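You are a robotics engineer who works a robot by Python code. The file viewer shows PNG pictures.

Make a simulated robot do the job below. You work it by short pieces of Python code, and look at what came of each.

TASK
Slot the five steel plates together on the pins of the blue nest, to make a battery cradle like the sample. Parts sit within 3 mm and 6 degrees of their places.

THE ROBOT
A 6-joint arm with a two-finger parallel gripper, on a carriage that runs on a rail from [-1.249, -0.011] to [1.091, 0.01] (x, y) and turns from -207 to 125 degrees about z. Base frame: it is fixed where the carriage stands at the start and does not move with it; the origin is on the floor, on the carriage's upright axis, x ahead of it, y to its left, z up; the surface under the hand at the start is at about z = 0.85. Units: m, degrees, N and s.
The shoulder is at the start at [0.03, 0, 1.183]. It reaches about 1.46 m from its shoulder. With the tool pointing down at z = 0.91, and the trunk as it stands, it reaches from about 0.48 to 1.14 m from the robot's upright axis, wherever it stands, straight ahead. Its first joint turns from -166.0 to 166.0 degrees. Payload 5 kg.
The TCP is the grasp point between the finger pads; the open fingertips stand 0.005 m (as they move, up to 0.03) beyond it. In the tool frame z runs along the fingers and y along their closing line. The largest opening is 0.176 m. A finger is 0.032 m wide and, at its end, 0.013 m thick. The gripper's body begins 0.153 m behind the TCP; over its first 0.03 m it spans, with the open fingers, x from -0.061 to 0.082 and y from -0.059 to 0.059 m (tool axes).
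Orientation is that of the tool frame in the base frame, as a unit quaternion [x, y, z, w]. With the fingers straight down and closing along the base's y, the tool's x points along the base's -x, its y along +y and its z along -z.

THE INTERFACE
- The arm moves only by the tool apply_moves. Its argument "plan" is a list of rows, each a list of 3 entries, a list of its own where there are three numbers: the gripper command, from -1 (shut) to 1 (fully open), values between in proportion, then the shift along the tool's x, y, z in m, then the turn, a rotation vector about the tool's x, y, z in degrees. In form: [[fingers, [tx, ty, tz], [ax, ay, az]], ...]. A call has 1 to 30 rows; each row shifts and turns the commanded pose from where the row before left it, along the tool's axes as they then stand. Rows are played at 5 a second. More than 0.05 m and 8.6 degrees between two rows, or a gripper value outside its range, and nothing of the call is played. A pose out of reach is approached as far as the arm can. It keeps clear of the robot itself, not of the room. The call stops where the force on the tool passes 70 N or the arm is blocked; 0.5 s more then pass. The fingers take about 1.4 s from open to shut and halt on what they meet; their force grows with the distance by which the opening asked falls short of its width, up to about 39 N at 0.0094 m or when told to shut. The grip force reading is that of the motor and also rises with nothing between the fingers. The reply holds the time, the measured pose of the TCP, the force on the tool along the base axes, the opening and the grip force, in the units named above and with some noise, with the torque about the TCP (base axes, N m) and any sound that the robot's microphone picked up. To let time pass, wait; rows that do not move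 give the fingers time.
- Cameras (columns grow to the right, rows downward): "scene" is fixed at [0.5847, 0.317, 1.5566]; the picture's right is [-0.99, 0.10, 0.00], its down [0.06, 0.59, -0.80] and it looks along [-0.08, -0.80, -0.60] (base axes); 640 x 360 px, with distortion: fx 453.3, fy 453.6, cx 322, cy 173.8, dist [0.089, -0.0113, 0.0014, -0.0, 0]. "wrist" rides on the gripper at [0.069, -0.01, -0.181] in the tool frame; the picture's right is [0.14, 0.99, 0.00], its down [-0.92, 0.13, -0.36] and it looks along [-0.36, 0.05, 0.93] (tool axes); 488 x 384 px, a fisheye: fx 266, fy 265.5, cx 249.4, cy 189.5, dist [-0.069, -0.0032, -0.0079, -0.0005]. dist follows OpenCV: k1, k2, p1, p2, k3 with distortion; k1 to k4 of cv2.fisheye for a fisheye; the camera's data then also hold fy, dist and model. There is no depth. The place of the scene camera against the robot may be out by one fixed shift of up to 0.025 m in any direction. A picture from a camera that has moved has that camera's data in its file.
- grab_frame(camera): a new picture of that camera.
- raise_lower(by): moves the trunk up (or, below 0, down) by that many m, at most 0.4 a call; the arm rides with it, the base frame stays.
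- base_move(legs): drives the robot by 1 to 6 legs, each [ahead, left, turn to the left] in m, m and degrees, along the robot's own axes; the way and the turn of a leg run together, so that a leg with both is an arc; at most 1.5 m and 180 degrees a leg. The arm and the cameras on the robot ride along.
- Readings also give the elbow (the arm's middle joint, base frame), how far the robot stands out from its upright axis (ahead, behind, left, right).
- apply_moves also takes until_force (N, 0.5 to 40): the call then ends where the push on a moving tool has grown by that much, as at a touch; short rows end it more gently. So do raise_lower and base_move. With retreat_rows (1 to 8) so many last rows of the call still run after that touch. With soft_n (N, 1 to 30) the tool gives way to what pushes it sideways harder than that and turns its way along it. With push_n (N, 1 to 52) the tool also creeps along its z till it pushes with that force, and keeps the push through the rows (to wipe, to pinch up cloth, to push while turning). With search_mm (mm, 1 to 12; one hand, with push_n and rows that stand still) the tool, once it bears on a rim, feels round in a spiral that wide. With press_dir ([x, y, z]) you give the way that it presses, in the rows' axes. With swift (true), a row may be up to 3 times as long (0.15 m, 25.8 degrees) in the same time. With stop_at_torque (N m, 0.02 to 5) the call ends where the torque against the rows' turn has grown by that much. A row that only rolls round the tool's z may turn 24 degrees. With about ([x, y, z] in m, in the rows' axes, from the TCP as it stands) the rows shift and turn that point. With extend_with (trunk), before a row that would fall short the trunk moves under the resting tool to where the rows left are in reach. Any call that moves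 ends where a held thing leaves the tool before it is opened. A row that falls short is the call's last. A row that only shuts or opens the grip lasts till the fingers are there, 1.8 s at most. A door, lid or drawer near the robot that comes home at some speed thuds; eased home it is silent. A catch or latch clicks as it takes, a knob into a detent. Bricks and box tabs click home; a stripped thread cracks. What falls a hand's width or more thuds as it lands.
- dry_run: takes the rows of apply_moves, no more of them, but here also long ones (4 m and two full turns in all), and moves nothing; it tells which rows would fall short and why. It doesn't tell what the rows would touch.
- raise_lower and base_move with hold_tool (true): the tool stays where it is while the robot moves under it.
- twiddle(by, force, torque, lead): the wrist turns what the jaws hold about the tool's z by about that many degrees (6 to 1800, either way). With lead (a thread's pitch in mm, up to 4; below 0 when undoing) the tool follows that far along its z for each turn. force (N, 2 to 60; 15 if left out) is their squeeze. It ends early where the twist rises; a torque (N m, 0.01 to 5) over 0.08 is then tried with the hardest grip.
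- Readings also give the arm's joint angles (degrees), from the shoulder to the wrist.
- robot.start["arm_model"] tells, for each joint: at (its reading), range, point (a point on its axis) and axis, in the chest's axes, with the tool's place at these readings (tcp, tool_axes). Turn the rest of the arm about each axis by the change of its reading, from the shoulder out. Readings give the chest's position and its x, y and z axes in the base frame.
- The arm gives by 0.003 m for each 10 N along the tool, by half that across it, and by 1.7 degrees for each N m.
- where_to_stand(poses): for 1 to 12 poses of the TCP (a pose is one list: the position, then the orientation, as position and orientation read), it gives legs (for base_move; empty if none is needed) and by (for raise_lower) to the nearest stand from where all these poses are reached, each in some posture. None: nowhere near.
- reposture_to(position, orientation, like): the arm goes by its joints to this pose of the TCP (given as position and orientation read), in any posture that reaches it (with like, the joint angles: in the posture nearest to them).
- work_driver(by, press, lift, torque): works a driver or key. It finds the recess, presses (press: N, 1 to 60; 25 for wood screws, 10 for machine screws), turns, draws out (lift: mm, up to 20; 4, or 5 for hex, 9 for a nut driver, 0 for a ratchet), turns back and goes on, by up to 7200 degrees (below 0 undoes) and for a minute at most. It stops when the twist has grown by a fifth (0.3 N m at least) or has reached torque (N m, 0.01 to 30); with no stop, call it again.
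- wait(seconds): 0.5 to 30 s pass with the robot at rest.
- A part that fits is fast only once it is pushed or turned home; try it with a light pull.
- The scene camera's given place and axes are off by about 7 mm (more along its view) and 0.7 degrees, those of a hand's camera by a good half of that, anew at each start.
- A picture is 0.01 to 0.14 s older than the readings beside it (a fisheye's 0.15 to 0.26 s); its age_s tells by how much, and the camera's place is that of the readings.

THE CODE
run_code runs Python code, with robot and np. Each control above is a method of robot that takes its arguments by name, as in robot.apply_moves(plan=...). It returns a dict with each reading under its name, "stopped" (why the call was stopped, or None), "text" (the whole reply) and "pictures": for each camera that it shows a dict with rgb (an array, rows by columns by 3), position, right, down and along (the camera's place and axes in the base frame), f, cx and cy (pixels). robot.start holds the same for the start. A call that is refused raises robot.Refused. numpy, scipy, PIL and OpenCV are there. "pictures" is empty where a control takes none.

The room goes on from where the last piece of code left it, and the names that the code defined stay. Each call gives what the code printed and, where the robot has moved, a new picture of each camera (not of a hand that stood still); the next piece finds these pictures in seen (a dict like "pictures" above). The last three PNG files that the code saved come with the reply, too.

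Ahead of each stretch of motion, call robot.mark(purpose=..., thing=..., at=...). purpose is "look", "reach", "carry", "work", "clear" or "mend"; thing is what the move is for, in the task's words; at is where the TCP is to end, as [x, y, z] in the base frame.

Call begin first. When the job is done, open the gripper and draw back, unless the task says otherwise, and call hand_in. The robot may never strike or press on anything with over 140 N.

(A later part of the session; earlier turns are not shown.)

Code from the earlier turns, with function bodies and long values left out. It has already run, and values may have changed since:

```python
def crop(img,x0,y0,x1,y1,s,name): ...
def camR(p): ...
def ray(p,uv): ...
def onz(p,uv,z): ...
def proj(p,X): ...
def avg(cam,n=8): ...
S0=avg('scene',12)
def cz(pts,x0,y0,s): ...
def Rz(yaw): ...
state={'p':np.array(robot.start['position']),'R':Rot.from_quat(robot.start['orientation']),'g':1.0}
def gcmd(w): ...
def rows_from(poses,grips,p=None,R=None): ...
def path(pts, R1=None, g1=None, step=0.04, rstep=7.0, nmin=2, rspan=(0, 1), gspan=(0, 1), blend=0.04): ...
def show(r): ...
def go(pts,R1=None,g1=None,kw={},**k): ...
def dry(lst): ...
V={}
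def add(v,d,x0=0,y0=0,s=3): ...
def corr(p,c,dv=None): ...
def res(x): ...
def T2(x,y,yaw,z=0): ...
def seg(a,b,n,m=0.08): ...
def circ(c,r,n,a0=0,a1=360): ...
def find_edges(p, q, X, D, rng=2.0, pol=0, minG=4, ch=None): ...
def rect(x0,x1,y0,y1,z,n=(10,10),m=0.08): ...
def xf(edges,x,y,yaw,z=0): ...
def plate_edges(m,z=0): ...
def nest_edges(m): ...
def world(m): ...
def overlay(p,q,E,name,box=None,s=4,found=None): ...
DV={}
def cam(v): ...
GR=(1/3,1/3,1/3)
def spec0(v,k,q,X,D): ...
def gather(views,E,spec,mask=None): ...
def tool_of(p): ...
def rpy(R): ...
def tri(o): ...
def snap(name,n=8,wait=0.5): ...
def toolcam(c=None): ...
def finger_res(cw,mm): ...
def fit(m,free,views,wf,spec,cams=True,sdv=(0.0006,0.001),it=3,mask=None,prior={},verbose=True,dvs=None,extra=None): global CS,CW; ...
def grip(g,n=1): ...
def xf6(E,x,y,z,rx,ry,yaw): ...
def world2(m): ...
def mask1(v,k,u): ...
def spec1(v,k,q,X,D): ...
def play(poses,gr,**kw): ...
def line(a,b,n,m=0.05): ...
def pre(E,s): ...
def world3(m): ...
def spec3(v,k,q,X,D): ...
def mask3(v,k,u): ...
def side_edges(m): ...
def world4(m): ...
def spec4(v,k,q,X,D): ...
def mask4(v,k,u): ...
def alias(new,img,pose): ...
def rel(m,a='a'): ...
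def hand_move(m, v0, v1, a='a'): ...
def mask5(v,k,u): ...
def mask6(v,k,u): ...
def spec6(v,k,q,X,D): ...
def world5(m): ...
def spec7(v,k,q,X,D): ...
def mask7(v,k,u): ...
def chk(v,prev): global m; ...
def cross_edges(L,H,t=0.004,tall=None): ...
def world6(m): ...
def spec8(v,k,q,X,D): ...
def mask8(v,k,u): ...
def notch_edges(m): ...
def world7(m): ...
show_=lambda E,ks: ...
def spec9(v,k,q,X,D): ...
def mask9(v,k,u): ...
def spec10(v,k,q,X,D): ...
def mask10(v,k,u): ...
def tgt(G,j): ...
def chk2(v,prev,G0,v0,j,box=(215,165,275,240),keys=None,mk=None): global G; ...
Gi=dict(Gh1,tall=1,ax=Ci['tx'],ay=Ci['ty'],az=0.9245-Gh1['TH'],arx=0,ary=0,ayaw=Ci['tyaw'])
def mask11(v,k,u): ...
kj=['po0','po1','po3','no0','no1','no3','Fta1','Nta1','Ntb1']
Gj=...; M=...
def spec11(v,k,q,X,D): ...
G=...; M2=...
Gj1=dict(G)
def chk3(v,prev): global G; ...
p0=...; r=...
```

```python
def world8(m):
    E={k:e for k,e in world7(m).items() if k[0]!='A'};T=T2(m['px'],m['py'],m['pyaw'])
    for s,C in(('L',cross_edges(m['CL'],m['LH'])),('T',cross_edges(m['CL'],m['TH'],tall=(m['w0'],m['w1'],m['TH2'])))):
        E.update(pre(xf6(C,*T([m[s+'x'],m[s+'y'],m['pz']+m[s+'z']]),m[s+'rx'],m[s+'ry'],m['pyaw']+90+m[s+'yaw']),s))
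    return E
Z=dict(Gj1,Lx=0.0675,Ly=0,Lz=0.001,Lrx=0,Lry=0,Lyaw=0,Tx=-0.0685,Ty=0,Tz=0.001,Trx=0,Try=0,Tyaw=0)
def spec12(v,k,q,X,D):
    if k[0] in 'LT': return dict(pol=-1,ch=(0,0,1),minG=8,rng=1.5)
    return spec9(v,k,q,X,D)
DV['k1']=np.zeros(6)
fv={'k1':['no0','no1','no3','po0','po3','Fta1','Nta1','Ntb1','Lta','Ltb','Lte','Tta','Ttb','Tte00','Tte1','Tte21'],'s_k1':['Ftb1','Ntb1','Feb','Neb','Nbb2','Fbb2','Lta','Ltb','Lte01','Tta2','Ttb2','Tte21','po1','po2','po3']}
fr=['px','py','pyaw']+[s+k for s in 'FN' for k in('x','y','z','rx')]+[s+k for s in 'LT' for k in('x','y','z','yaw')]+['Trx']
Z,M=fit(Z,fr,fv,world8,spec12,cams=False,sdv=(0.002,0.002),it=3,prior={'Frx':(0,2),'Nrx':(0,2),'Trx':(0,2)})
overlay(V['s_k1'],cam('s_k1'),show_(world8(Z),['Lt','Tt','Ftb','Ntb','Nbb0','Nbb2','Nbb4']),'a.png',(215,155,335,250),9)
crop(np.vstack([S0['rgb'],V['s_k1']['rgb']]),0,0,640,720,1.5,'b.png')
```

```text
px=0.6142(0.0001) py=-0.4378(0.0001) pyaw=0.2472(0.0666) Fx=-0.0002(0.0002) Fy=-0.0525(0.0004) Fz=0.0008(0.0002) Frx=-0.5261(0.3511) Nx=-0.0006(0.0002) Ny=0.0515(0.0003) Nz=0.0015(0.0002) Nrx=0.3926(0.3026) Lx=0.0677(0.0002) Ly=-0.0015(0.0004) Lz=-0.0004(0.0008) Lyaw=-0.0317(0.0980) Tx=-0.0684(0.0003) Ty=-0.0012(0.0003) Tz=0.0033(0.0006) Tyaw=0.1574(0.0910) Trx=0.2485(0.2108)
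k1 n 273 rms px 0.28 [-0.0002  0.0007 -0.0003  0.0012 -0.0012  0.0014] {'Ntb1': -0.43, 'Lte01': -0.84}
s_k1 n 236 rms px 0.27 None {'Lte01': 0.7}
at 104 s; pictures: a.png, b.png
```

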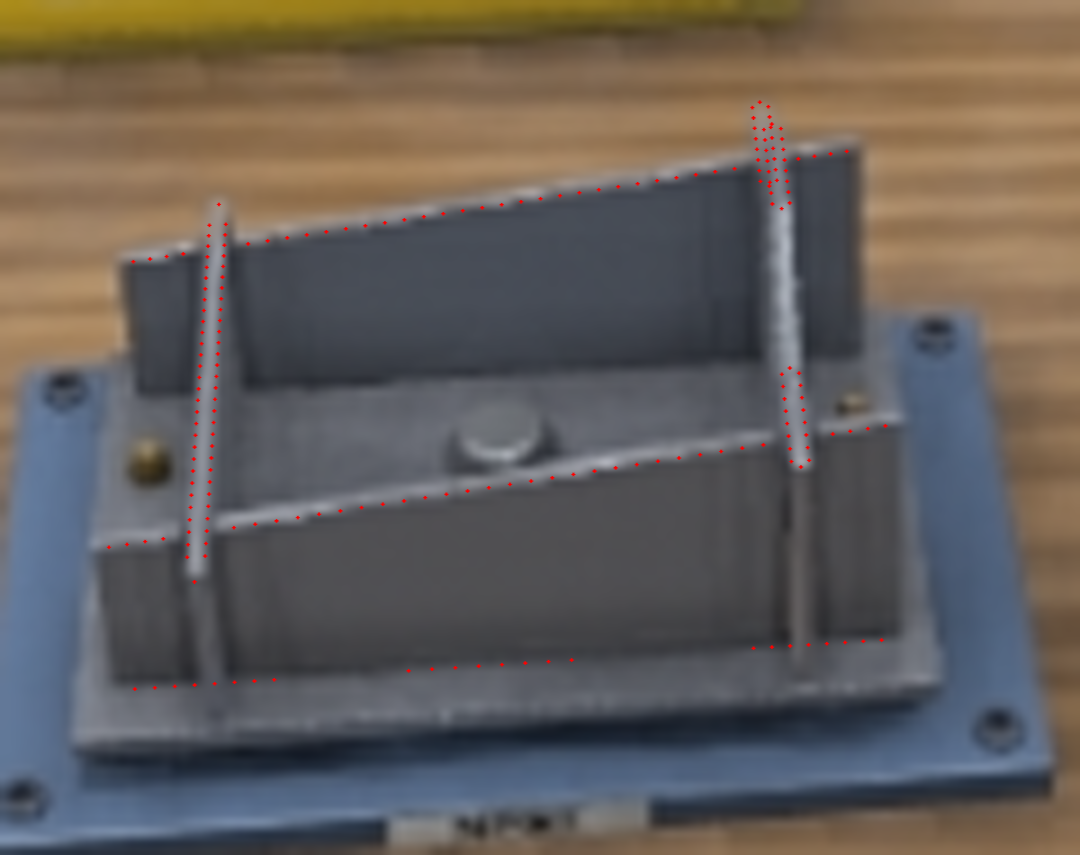

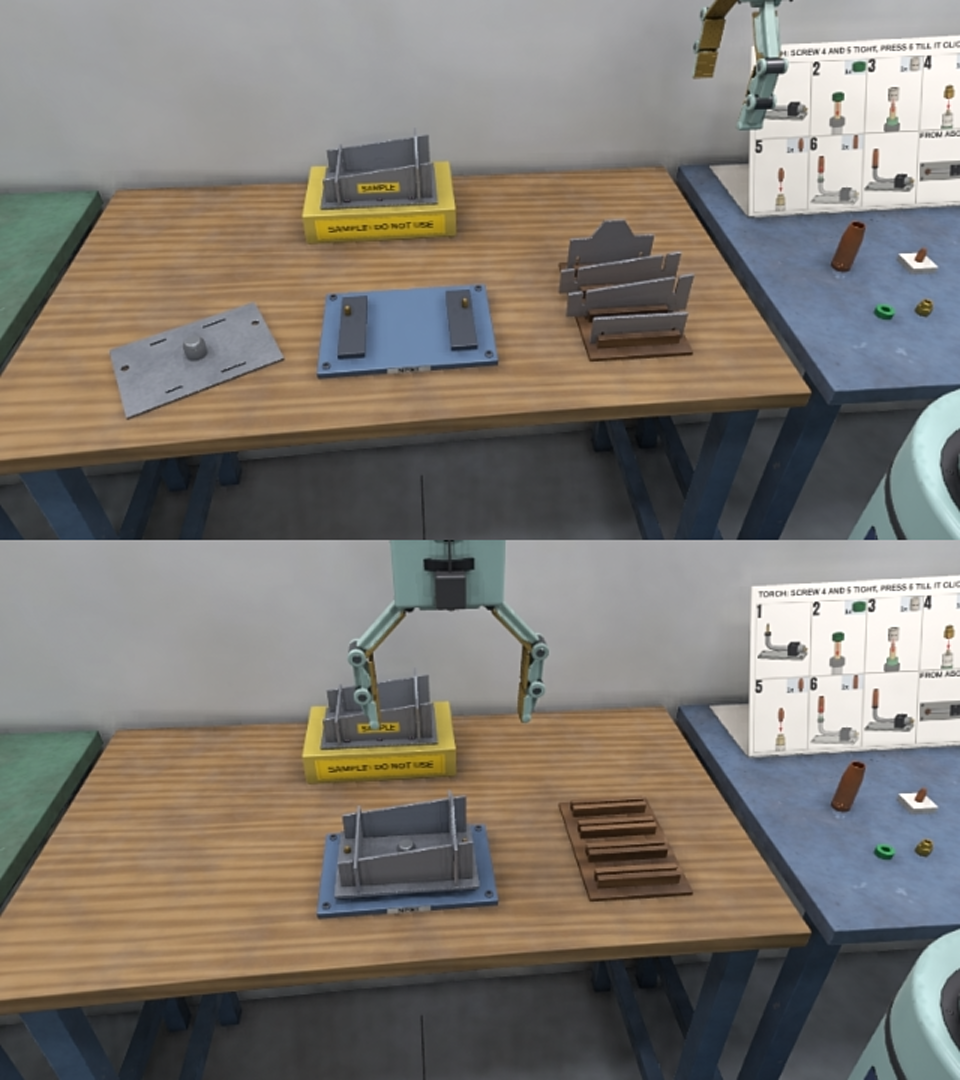

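```python
q=cam('s_0')
print(onz(q,cz([[115,697],[912,655]],190,75,8),0.8495))
best=None
for z in(0.89,0.895,0.9,0.905,0.91):
    P=onz(q,cz([[192,511],[818,481]],190,75,8),z);print(z,P,np.linalg.norm(P[0]-P[1]))
crop(V['d1']['rgb'],0,60,125,295,5,'a.png');crop(V['n1']['rgb'],0,100,125,305,5,'b.png');crop(V['f0']['rgb'],0,110,100,290,6,'c.png')
```

```text
[[ 0.7855 -0.6718  0.8495]
 [ 0.5257 -0.6742  0.8495]]
0.89 [[ 0.7596 -0.7181  0.89  ]
 [ 0.5537 -0.7204  0.89  ]] 0.20589598826228656
0.895 [[ 0.7583 -0.7104  0.895 ]
 [ 0.5539 -0.7127  0.895 ]] 0.20436262694394597
0.9 [[ 0.757  -0.7028  0.9   ]
 [ 0.5542 -0.7051  0.9   ]] 0.2028292656256053
0.905 [[ 0.7557 -0.6951  0.905 ]
 [ 0.5544 -0.6974  0.905 ]] 0.2012959043072646
0.91 [[ 0.7544 -0.6875  0.91  ]
 [ 0.5547 -0.6898  0.91  ]] 0.199762542988924
at 104 s; pictures: a.png, b.png, c.png
```

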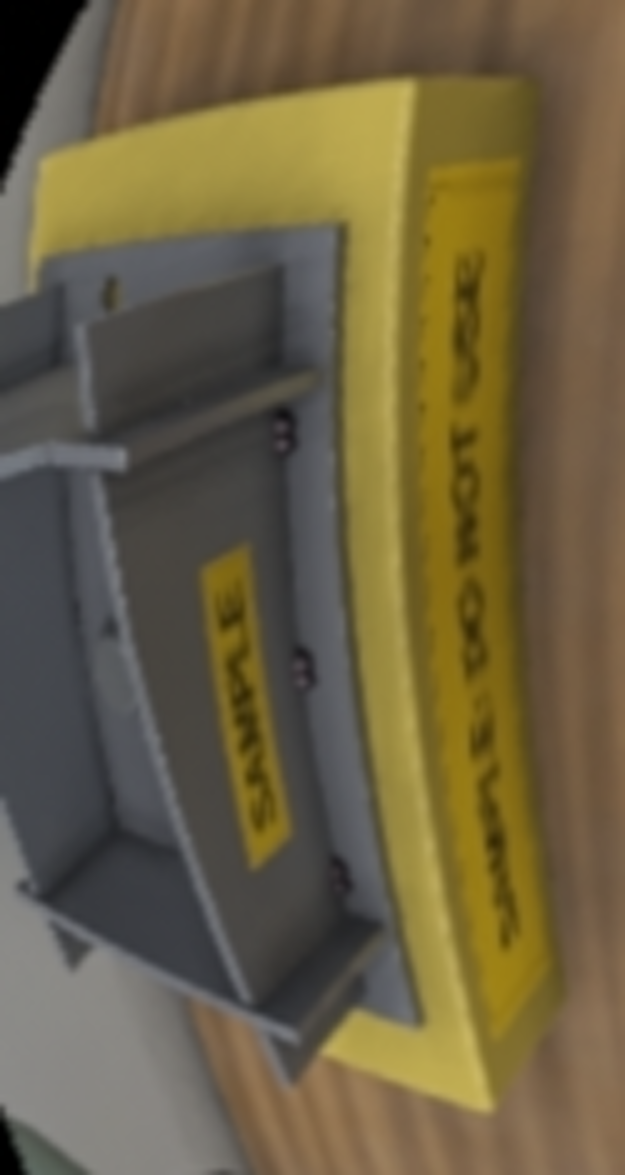

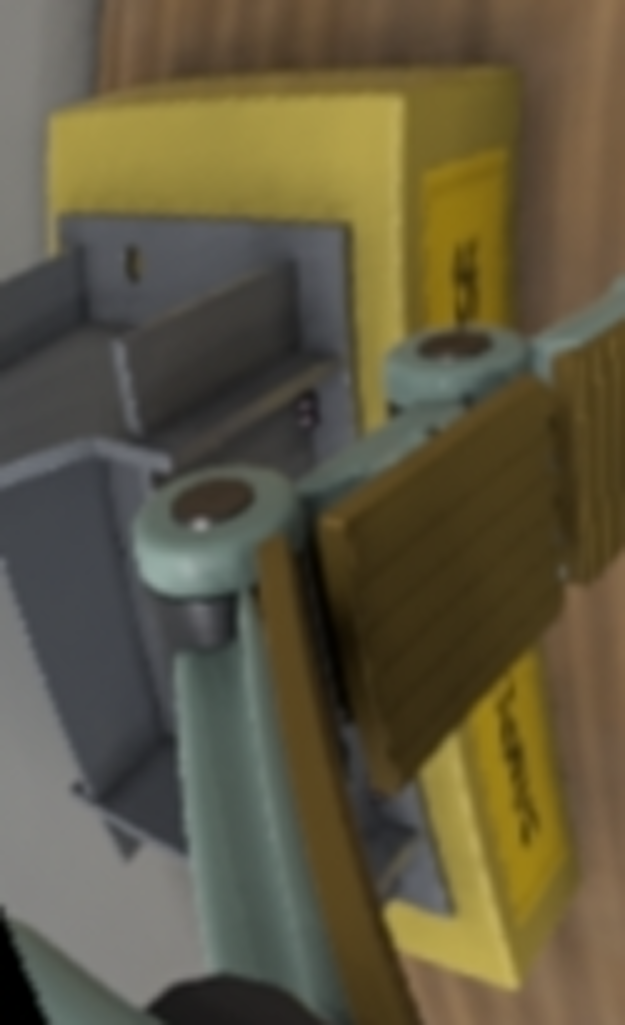

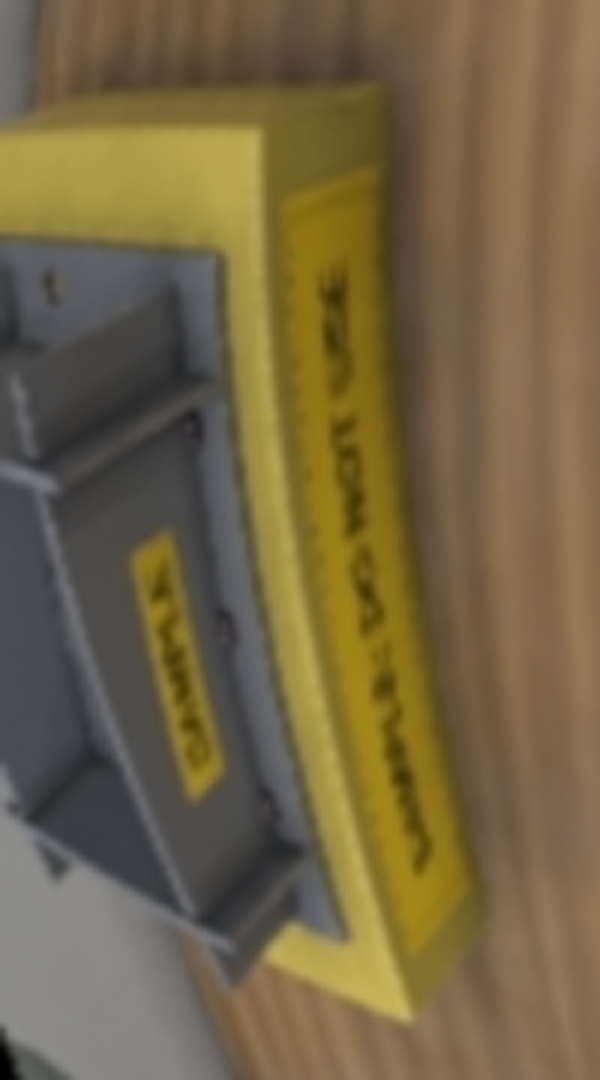

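```python
A=tri({'d1':cz([[338,226]],0,60,5)[0],'s_0':cz([[818,481]],190,75,8)[0],'f0':cz([[220,251]],0,110,6)[0]})
B=tri({'d1':cz([[418,1024]],0,60,5)[0],'s_0':cz([[192,511]],190,75,8)[0],'f0':cz([[343,940]],0,110,6)[0]});print(A,B)
c=(A[0]+B[0])/2
Y=dict(Z,px=c[0],py=c[1]-0.07,pz=c[2],pyaw=0.5,Fx=0,Nx=0,Fy=-0.052,Ny=0.052,Fz=0,Nz=0,Frx=0,Nrx=0,Lx=0.068,Tx=-0.068,Ly=0,Ty=0,Lz=0.001,Tz=0.001,Lyaw=0,Tyaw=0,Trx=0)
def spec13(v,k,q,X,D):
    if k[:2]=='po': return dict(pol=1,ch=(1,0.5,-0.7),minG=8,rng=2) if k!='po2' else dict(pol=-1,ch=(0,0,1),minG=5,rng=2)
    if k[1]=='t': return dict(pol=-1,ch=(0,0,1),minG=5,rng=2)
    if k[1]=='b': return dict(pol=1,ch=(0,0,1),minG=3,rng=2)
old_g=gather
def gather(views,E,spec,mask=None):
    M=[]
    for v,keys in views.items():
        q=cam(v)
        for k,(X,D) in E.items():
            if any(k.startswith(a) for a in keys):
                u,n,ok=find_edges(V[v],q,X,D,**spec(v,k,q,X,D))
                if ok.any(): M.append((v,k,np.where(ok)[0],u[ok],n[ok]))
    return M
ks=['po2','po3','Nta','Ntb','Nbb2','Nbb0','Tta2','Ttb2','Tte21','Lta','Ltb','Lte01']
Y,M=fit(Y,['px','py','pz','pyaw','Nz','Lz','Tz'],{'d1':ks,'d2':ks,'d4':ks,'s_0':['po2','Ntb1','Ftb1','Tte21','Lte01','Tta2','Ttb2']},world8,spec13,cams=False,sdv=None,it=4)
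gather=old_g
print('sample: shoulder above side top',(Y['Tz']-Y['Nz'])*1000,'low',(Y['Lz']-Y['Nz'])*1000)
overlay(V['d1'],cam('d1'),show_(world8(Y),['po2','po3','Nt','Nbb','Tt','Lt']),'a.png',(0,95,100,285),6)
# own cradle, with the cross plates held to the middle by their slots
Z2,M=fit(dict(Z,Ly=-0.0005,Ty=-0.0005),[k for k in fr if k not in('Ly','Ty')],fv,world8,spec12,cams=False,sdv=(0.002,0.002),it=3,prior={'Frx':(0,2),'Nrx':(0,2),'Trx':(0,2)})
print('built: shoulder above side top',(Z2['Tz']-Z2['Nz'])*1000,'low',(Z2['Lz']-Z2['Nz'])*1000)
```

```text
(array([ 0.5562, -0.6887,  0.9117]), {'d1': array([-0.05, -0.2 ]), 's_0': array([-0.63, -0.32]), 'f0': array([0.09, 0.04])}) (array([ 0.7535, -0.6871,  0.9131]), {'d1': array([-0.22,  0.54]), 's_0': array([ 0.15, -0.98]), 'f0': array([ 0.26, -0.45])})
px=0.6565(0.0000) py=-0.7595(0.0002) pz=0.9102(0.0002) pyaw=0.4031(0.0321) Nz=0.0011(0.0001) Lz=0.0030(0.0002) Tz=0.0033(0.0002)
d1 n 189 rms px 0.30 [-0.0014 -0.0001  0.0003  0.0019 -0.0008  0.0005] {'Nta0': -0.44, 'Ntb1': -0.32, 'Ntb2': -0.52, 'Nbb2': -0.44, 'Lte01': -0.76, 'Tte21': -1.24}
d2 n 174 rms px 0.34 [-0.0008 -0.0005 -0.0001  0.002  -0.0008 -0.0008] {'Nta0': -0.65, 'Nta1': -0.45, 'Nta2': -0.69, 'Ntb2': -0.34, 'Lta0': -0.33, 'Lte01': -0.71, 'Tte21': -0.88}
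d4 n 155 rms px 0.34 [-0.0016  0.0002  0.0007  0.002  -0.0008  0.0008] {'Nta1': -0.37, 'Nta2': -0.46, 'Ntb2': -0.43, 'Nbb0': 0.35, 'Nbb2': -0.42, 'Lte01': -0.9, 'Tte21': -0.53}
s_0 n 94 rms px 0.48 None {'Ftb1': -0.39, 'Ntb1': -0.74, 'Lte01': -0.91, 'Tte21': -0.51}
sample: shoulder above side top 2.1837373459769953 low 1.9529776385741233
px=0.6142(0.0001) py=-0.4379(0.0001) pyaw=0.2595(0.0656) Fx=-0.0002(0.0002) Fy=-0.0524(0.0004) Fz=0.0009(0.0002) Frx=-0.5745(0.3507) Nx=-0.0005(0.0002) Ny=0.0517(0.0003) Nz=0.0016(0.0002) Nrx=0.3472(0.3018) Lx=0.0677(0.0002) Lz=-0.0002(0.0007) Lyaw=-0.0268(0.0977) Tx=-0.0685(0.0003) Tz=0.0029(0.0006) Tyaw=0.1498(0.0914) Trx=0.2816(0.2125)
k1 n 272 rms px 0.28 [-0.0002  0.0014 -0.0001 -0.0005 -0.0011  0.0014] {'Ntb1': -0.43, 'Lte00': -0.68, 'Lte01': -0.31, 'Tte00': -0.55, 'Tte10': -0.33}
s_k1 n 236 rms px 0.27 None {'Lte01': 0.98}
built: shoulder above side top 1.3132671659049597 low -1.8190913242202738
at 104 s; pictures: a.png
```

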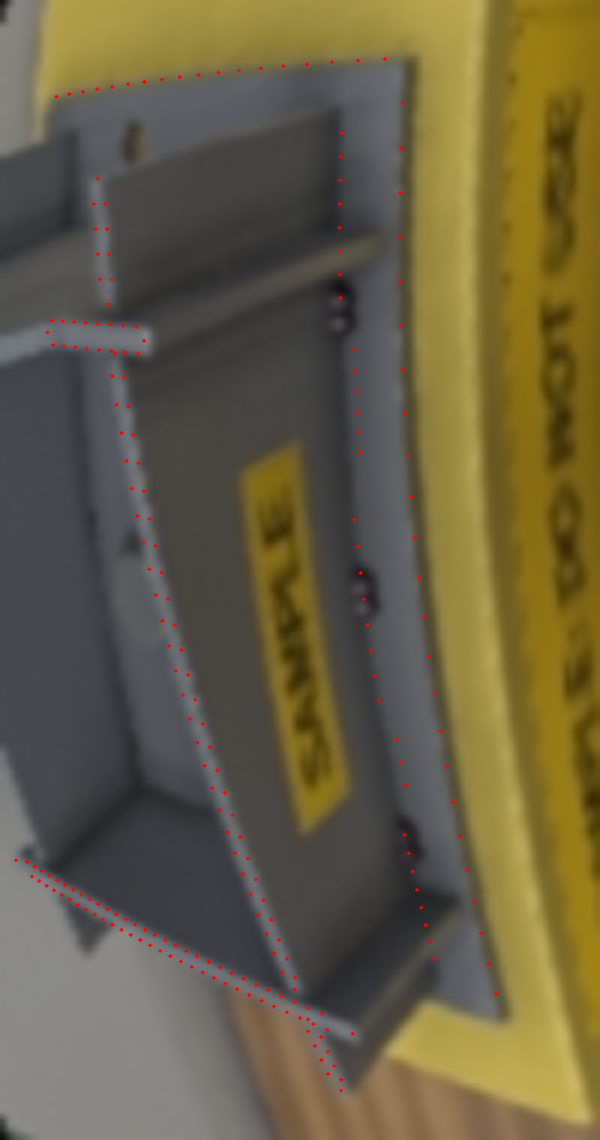

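Request:
hand_in()

```text
Handed in.
```

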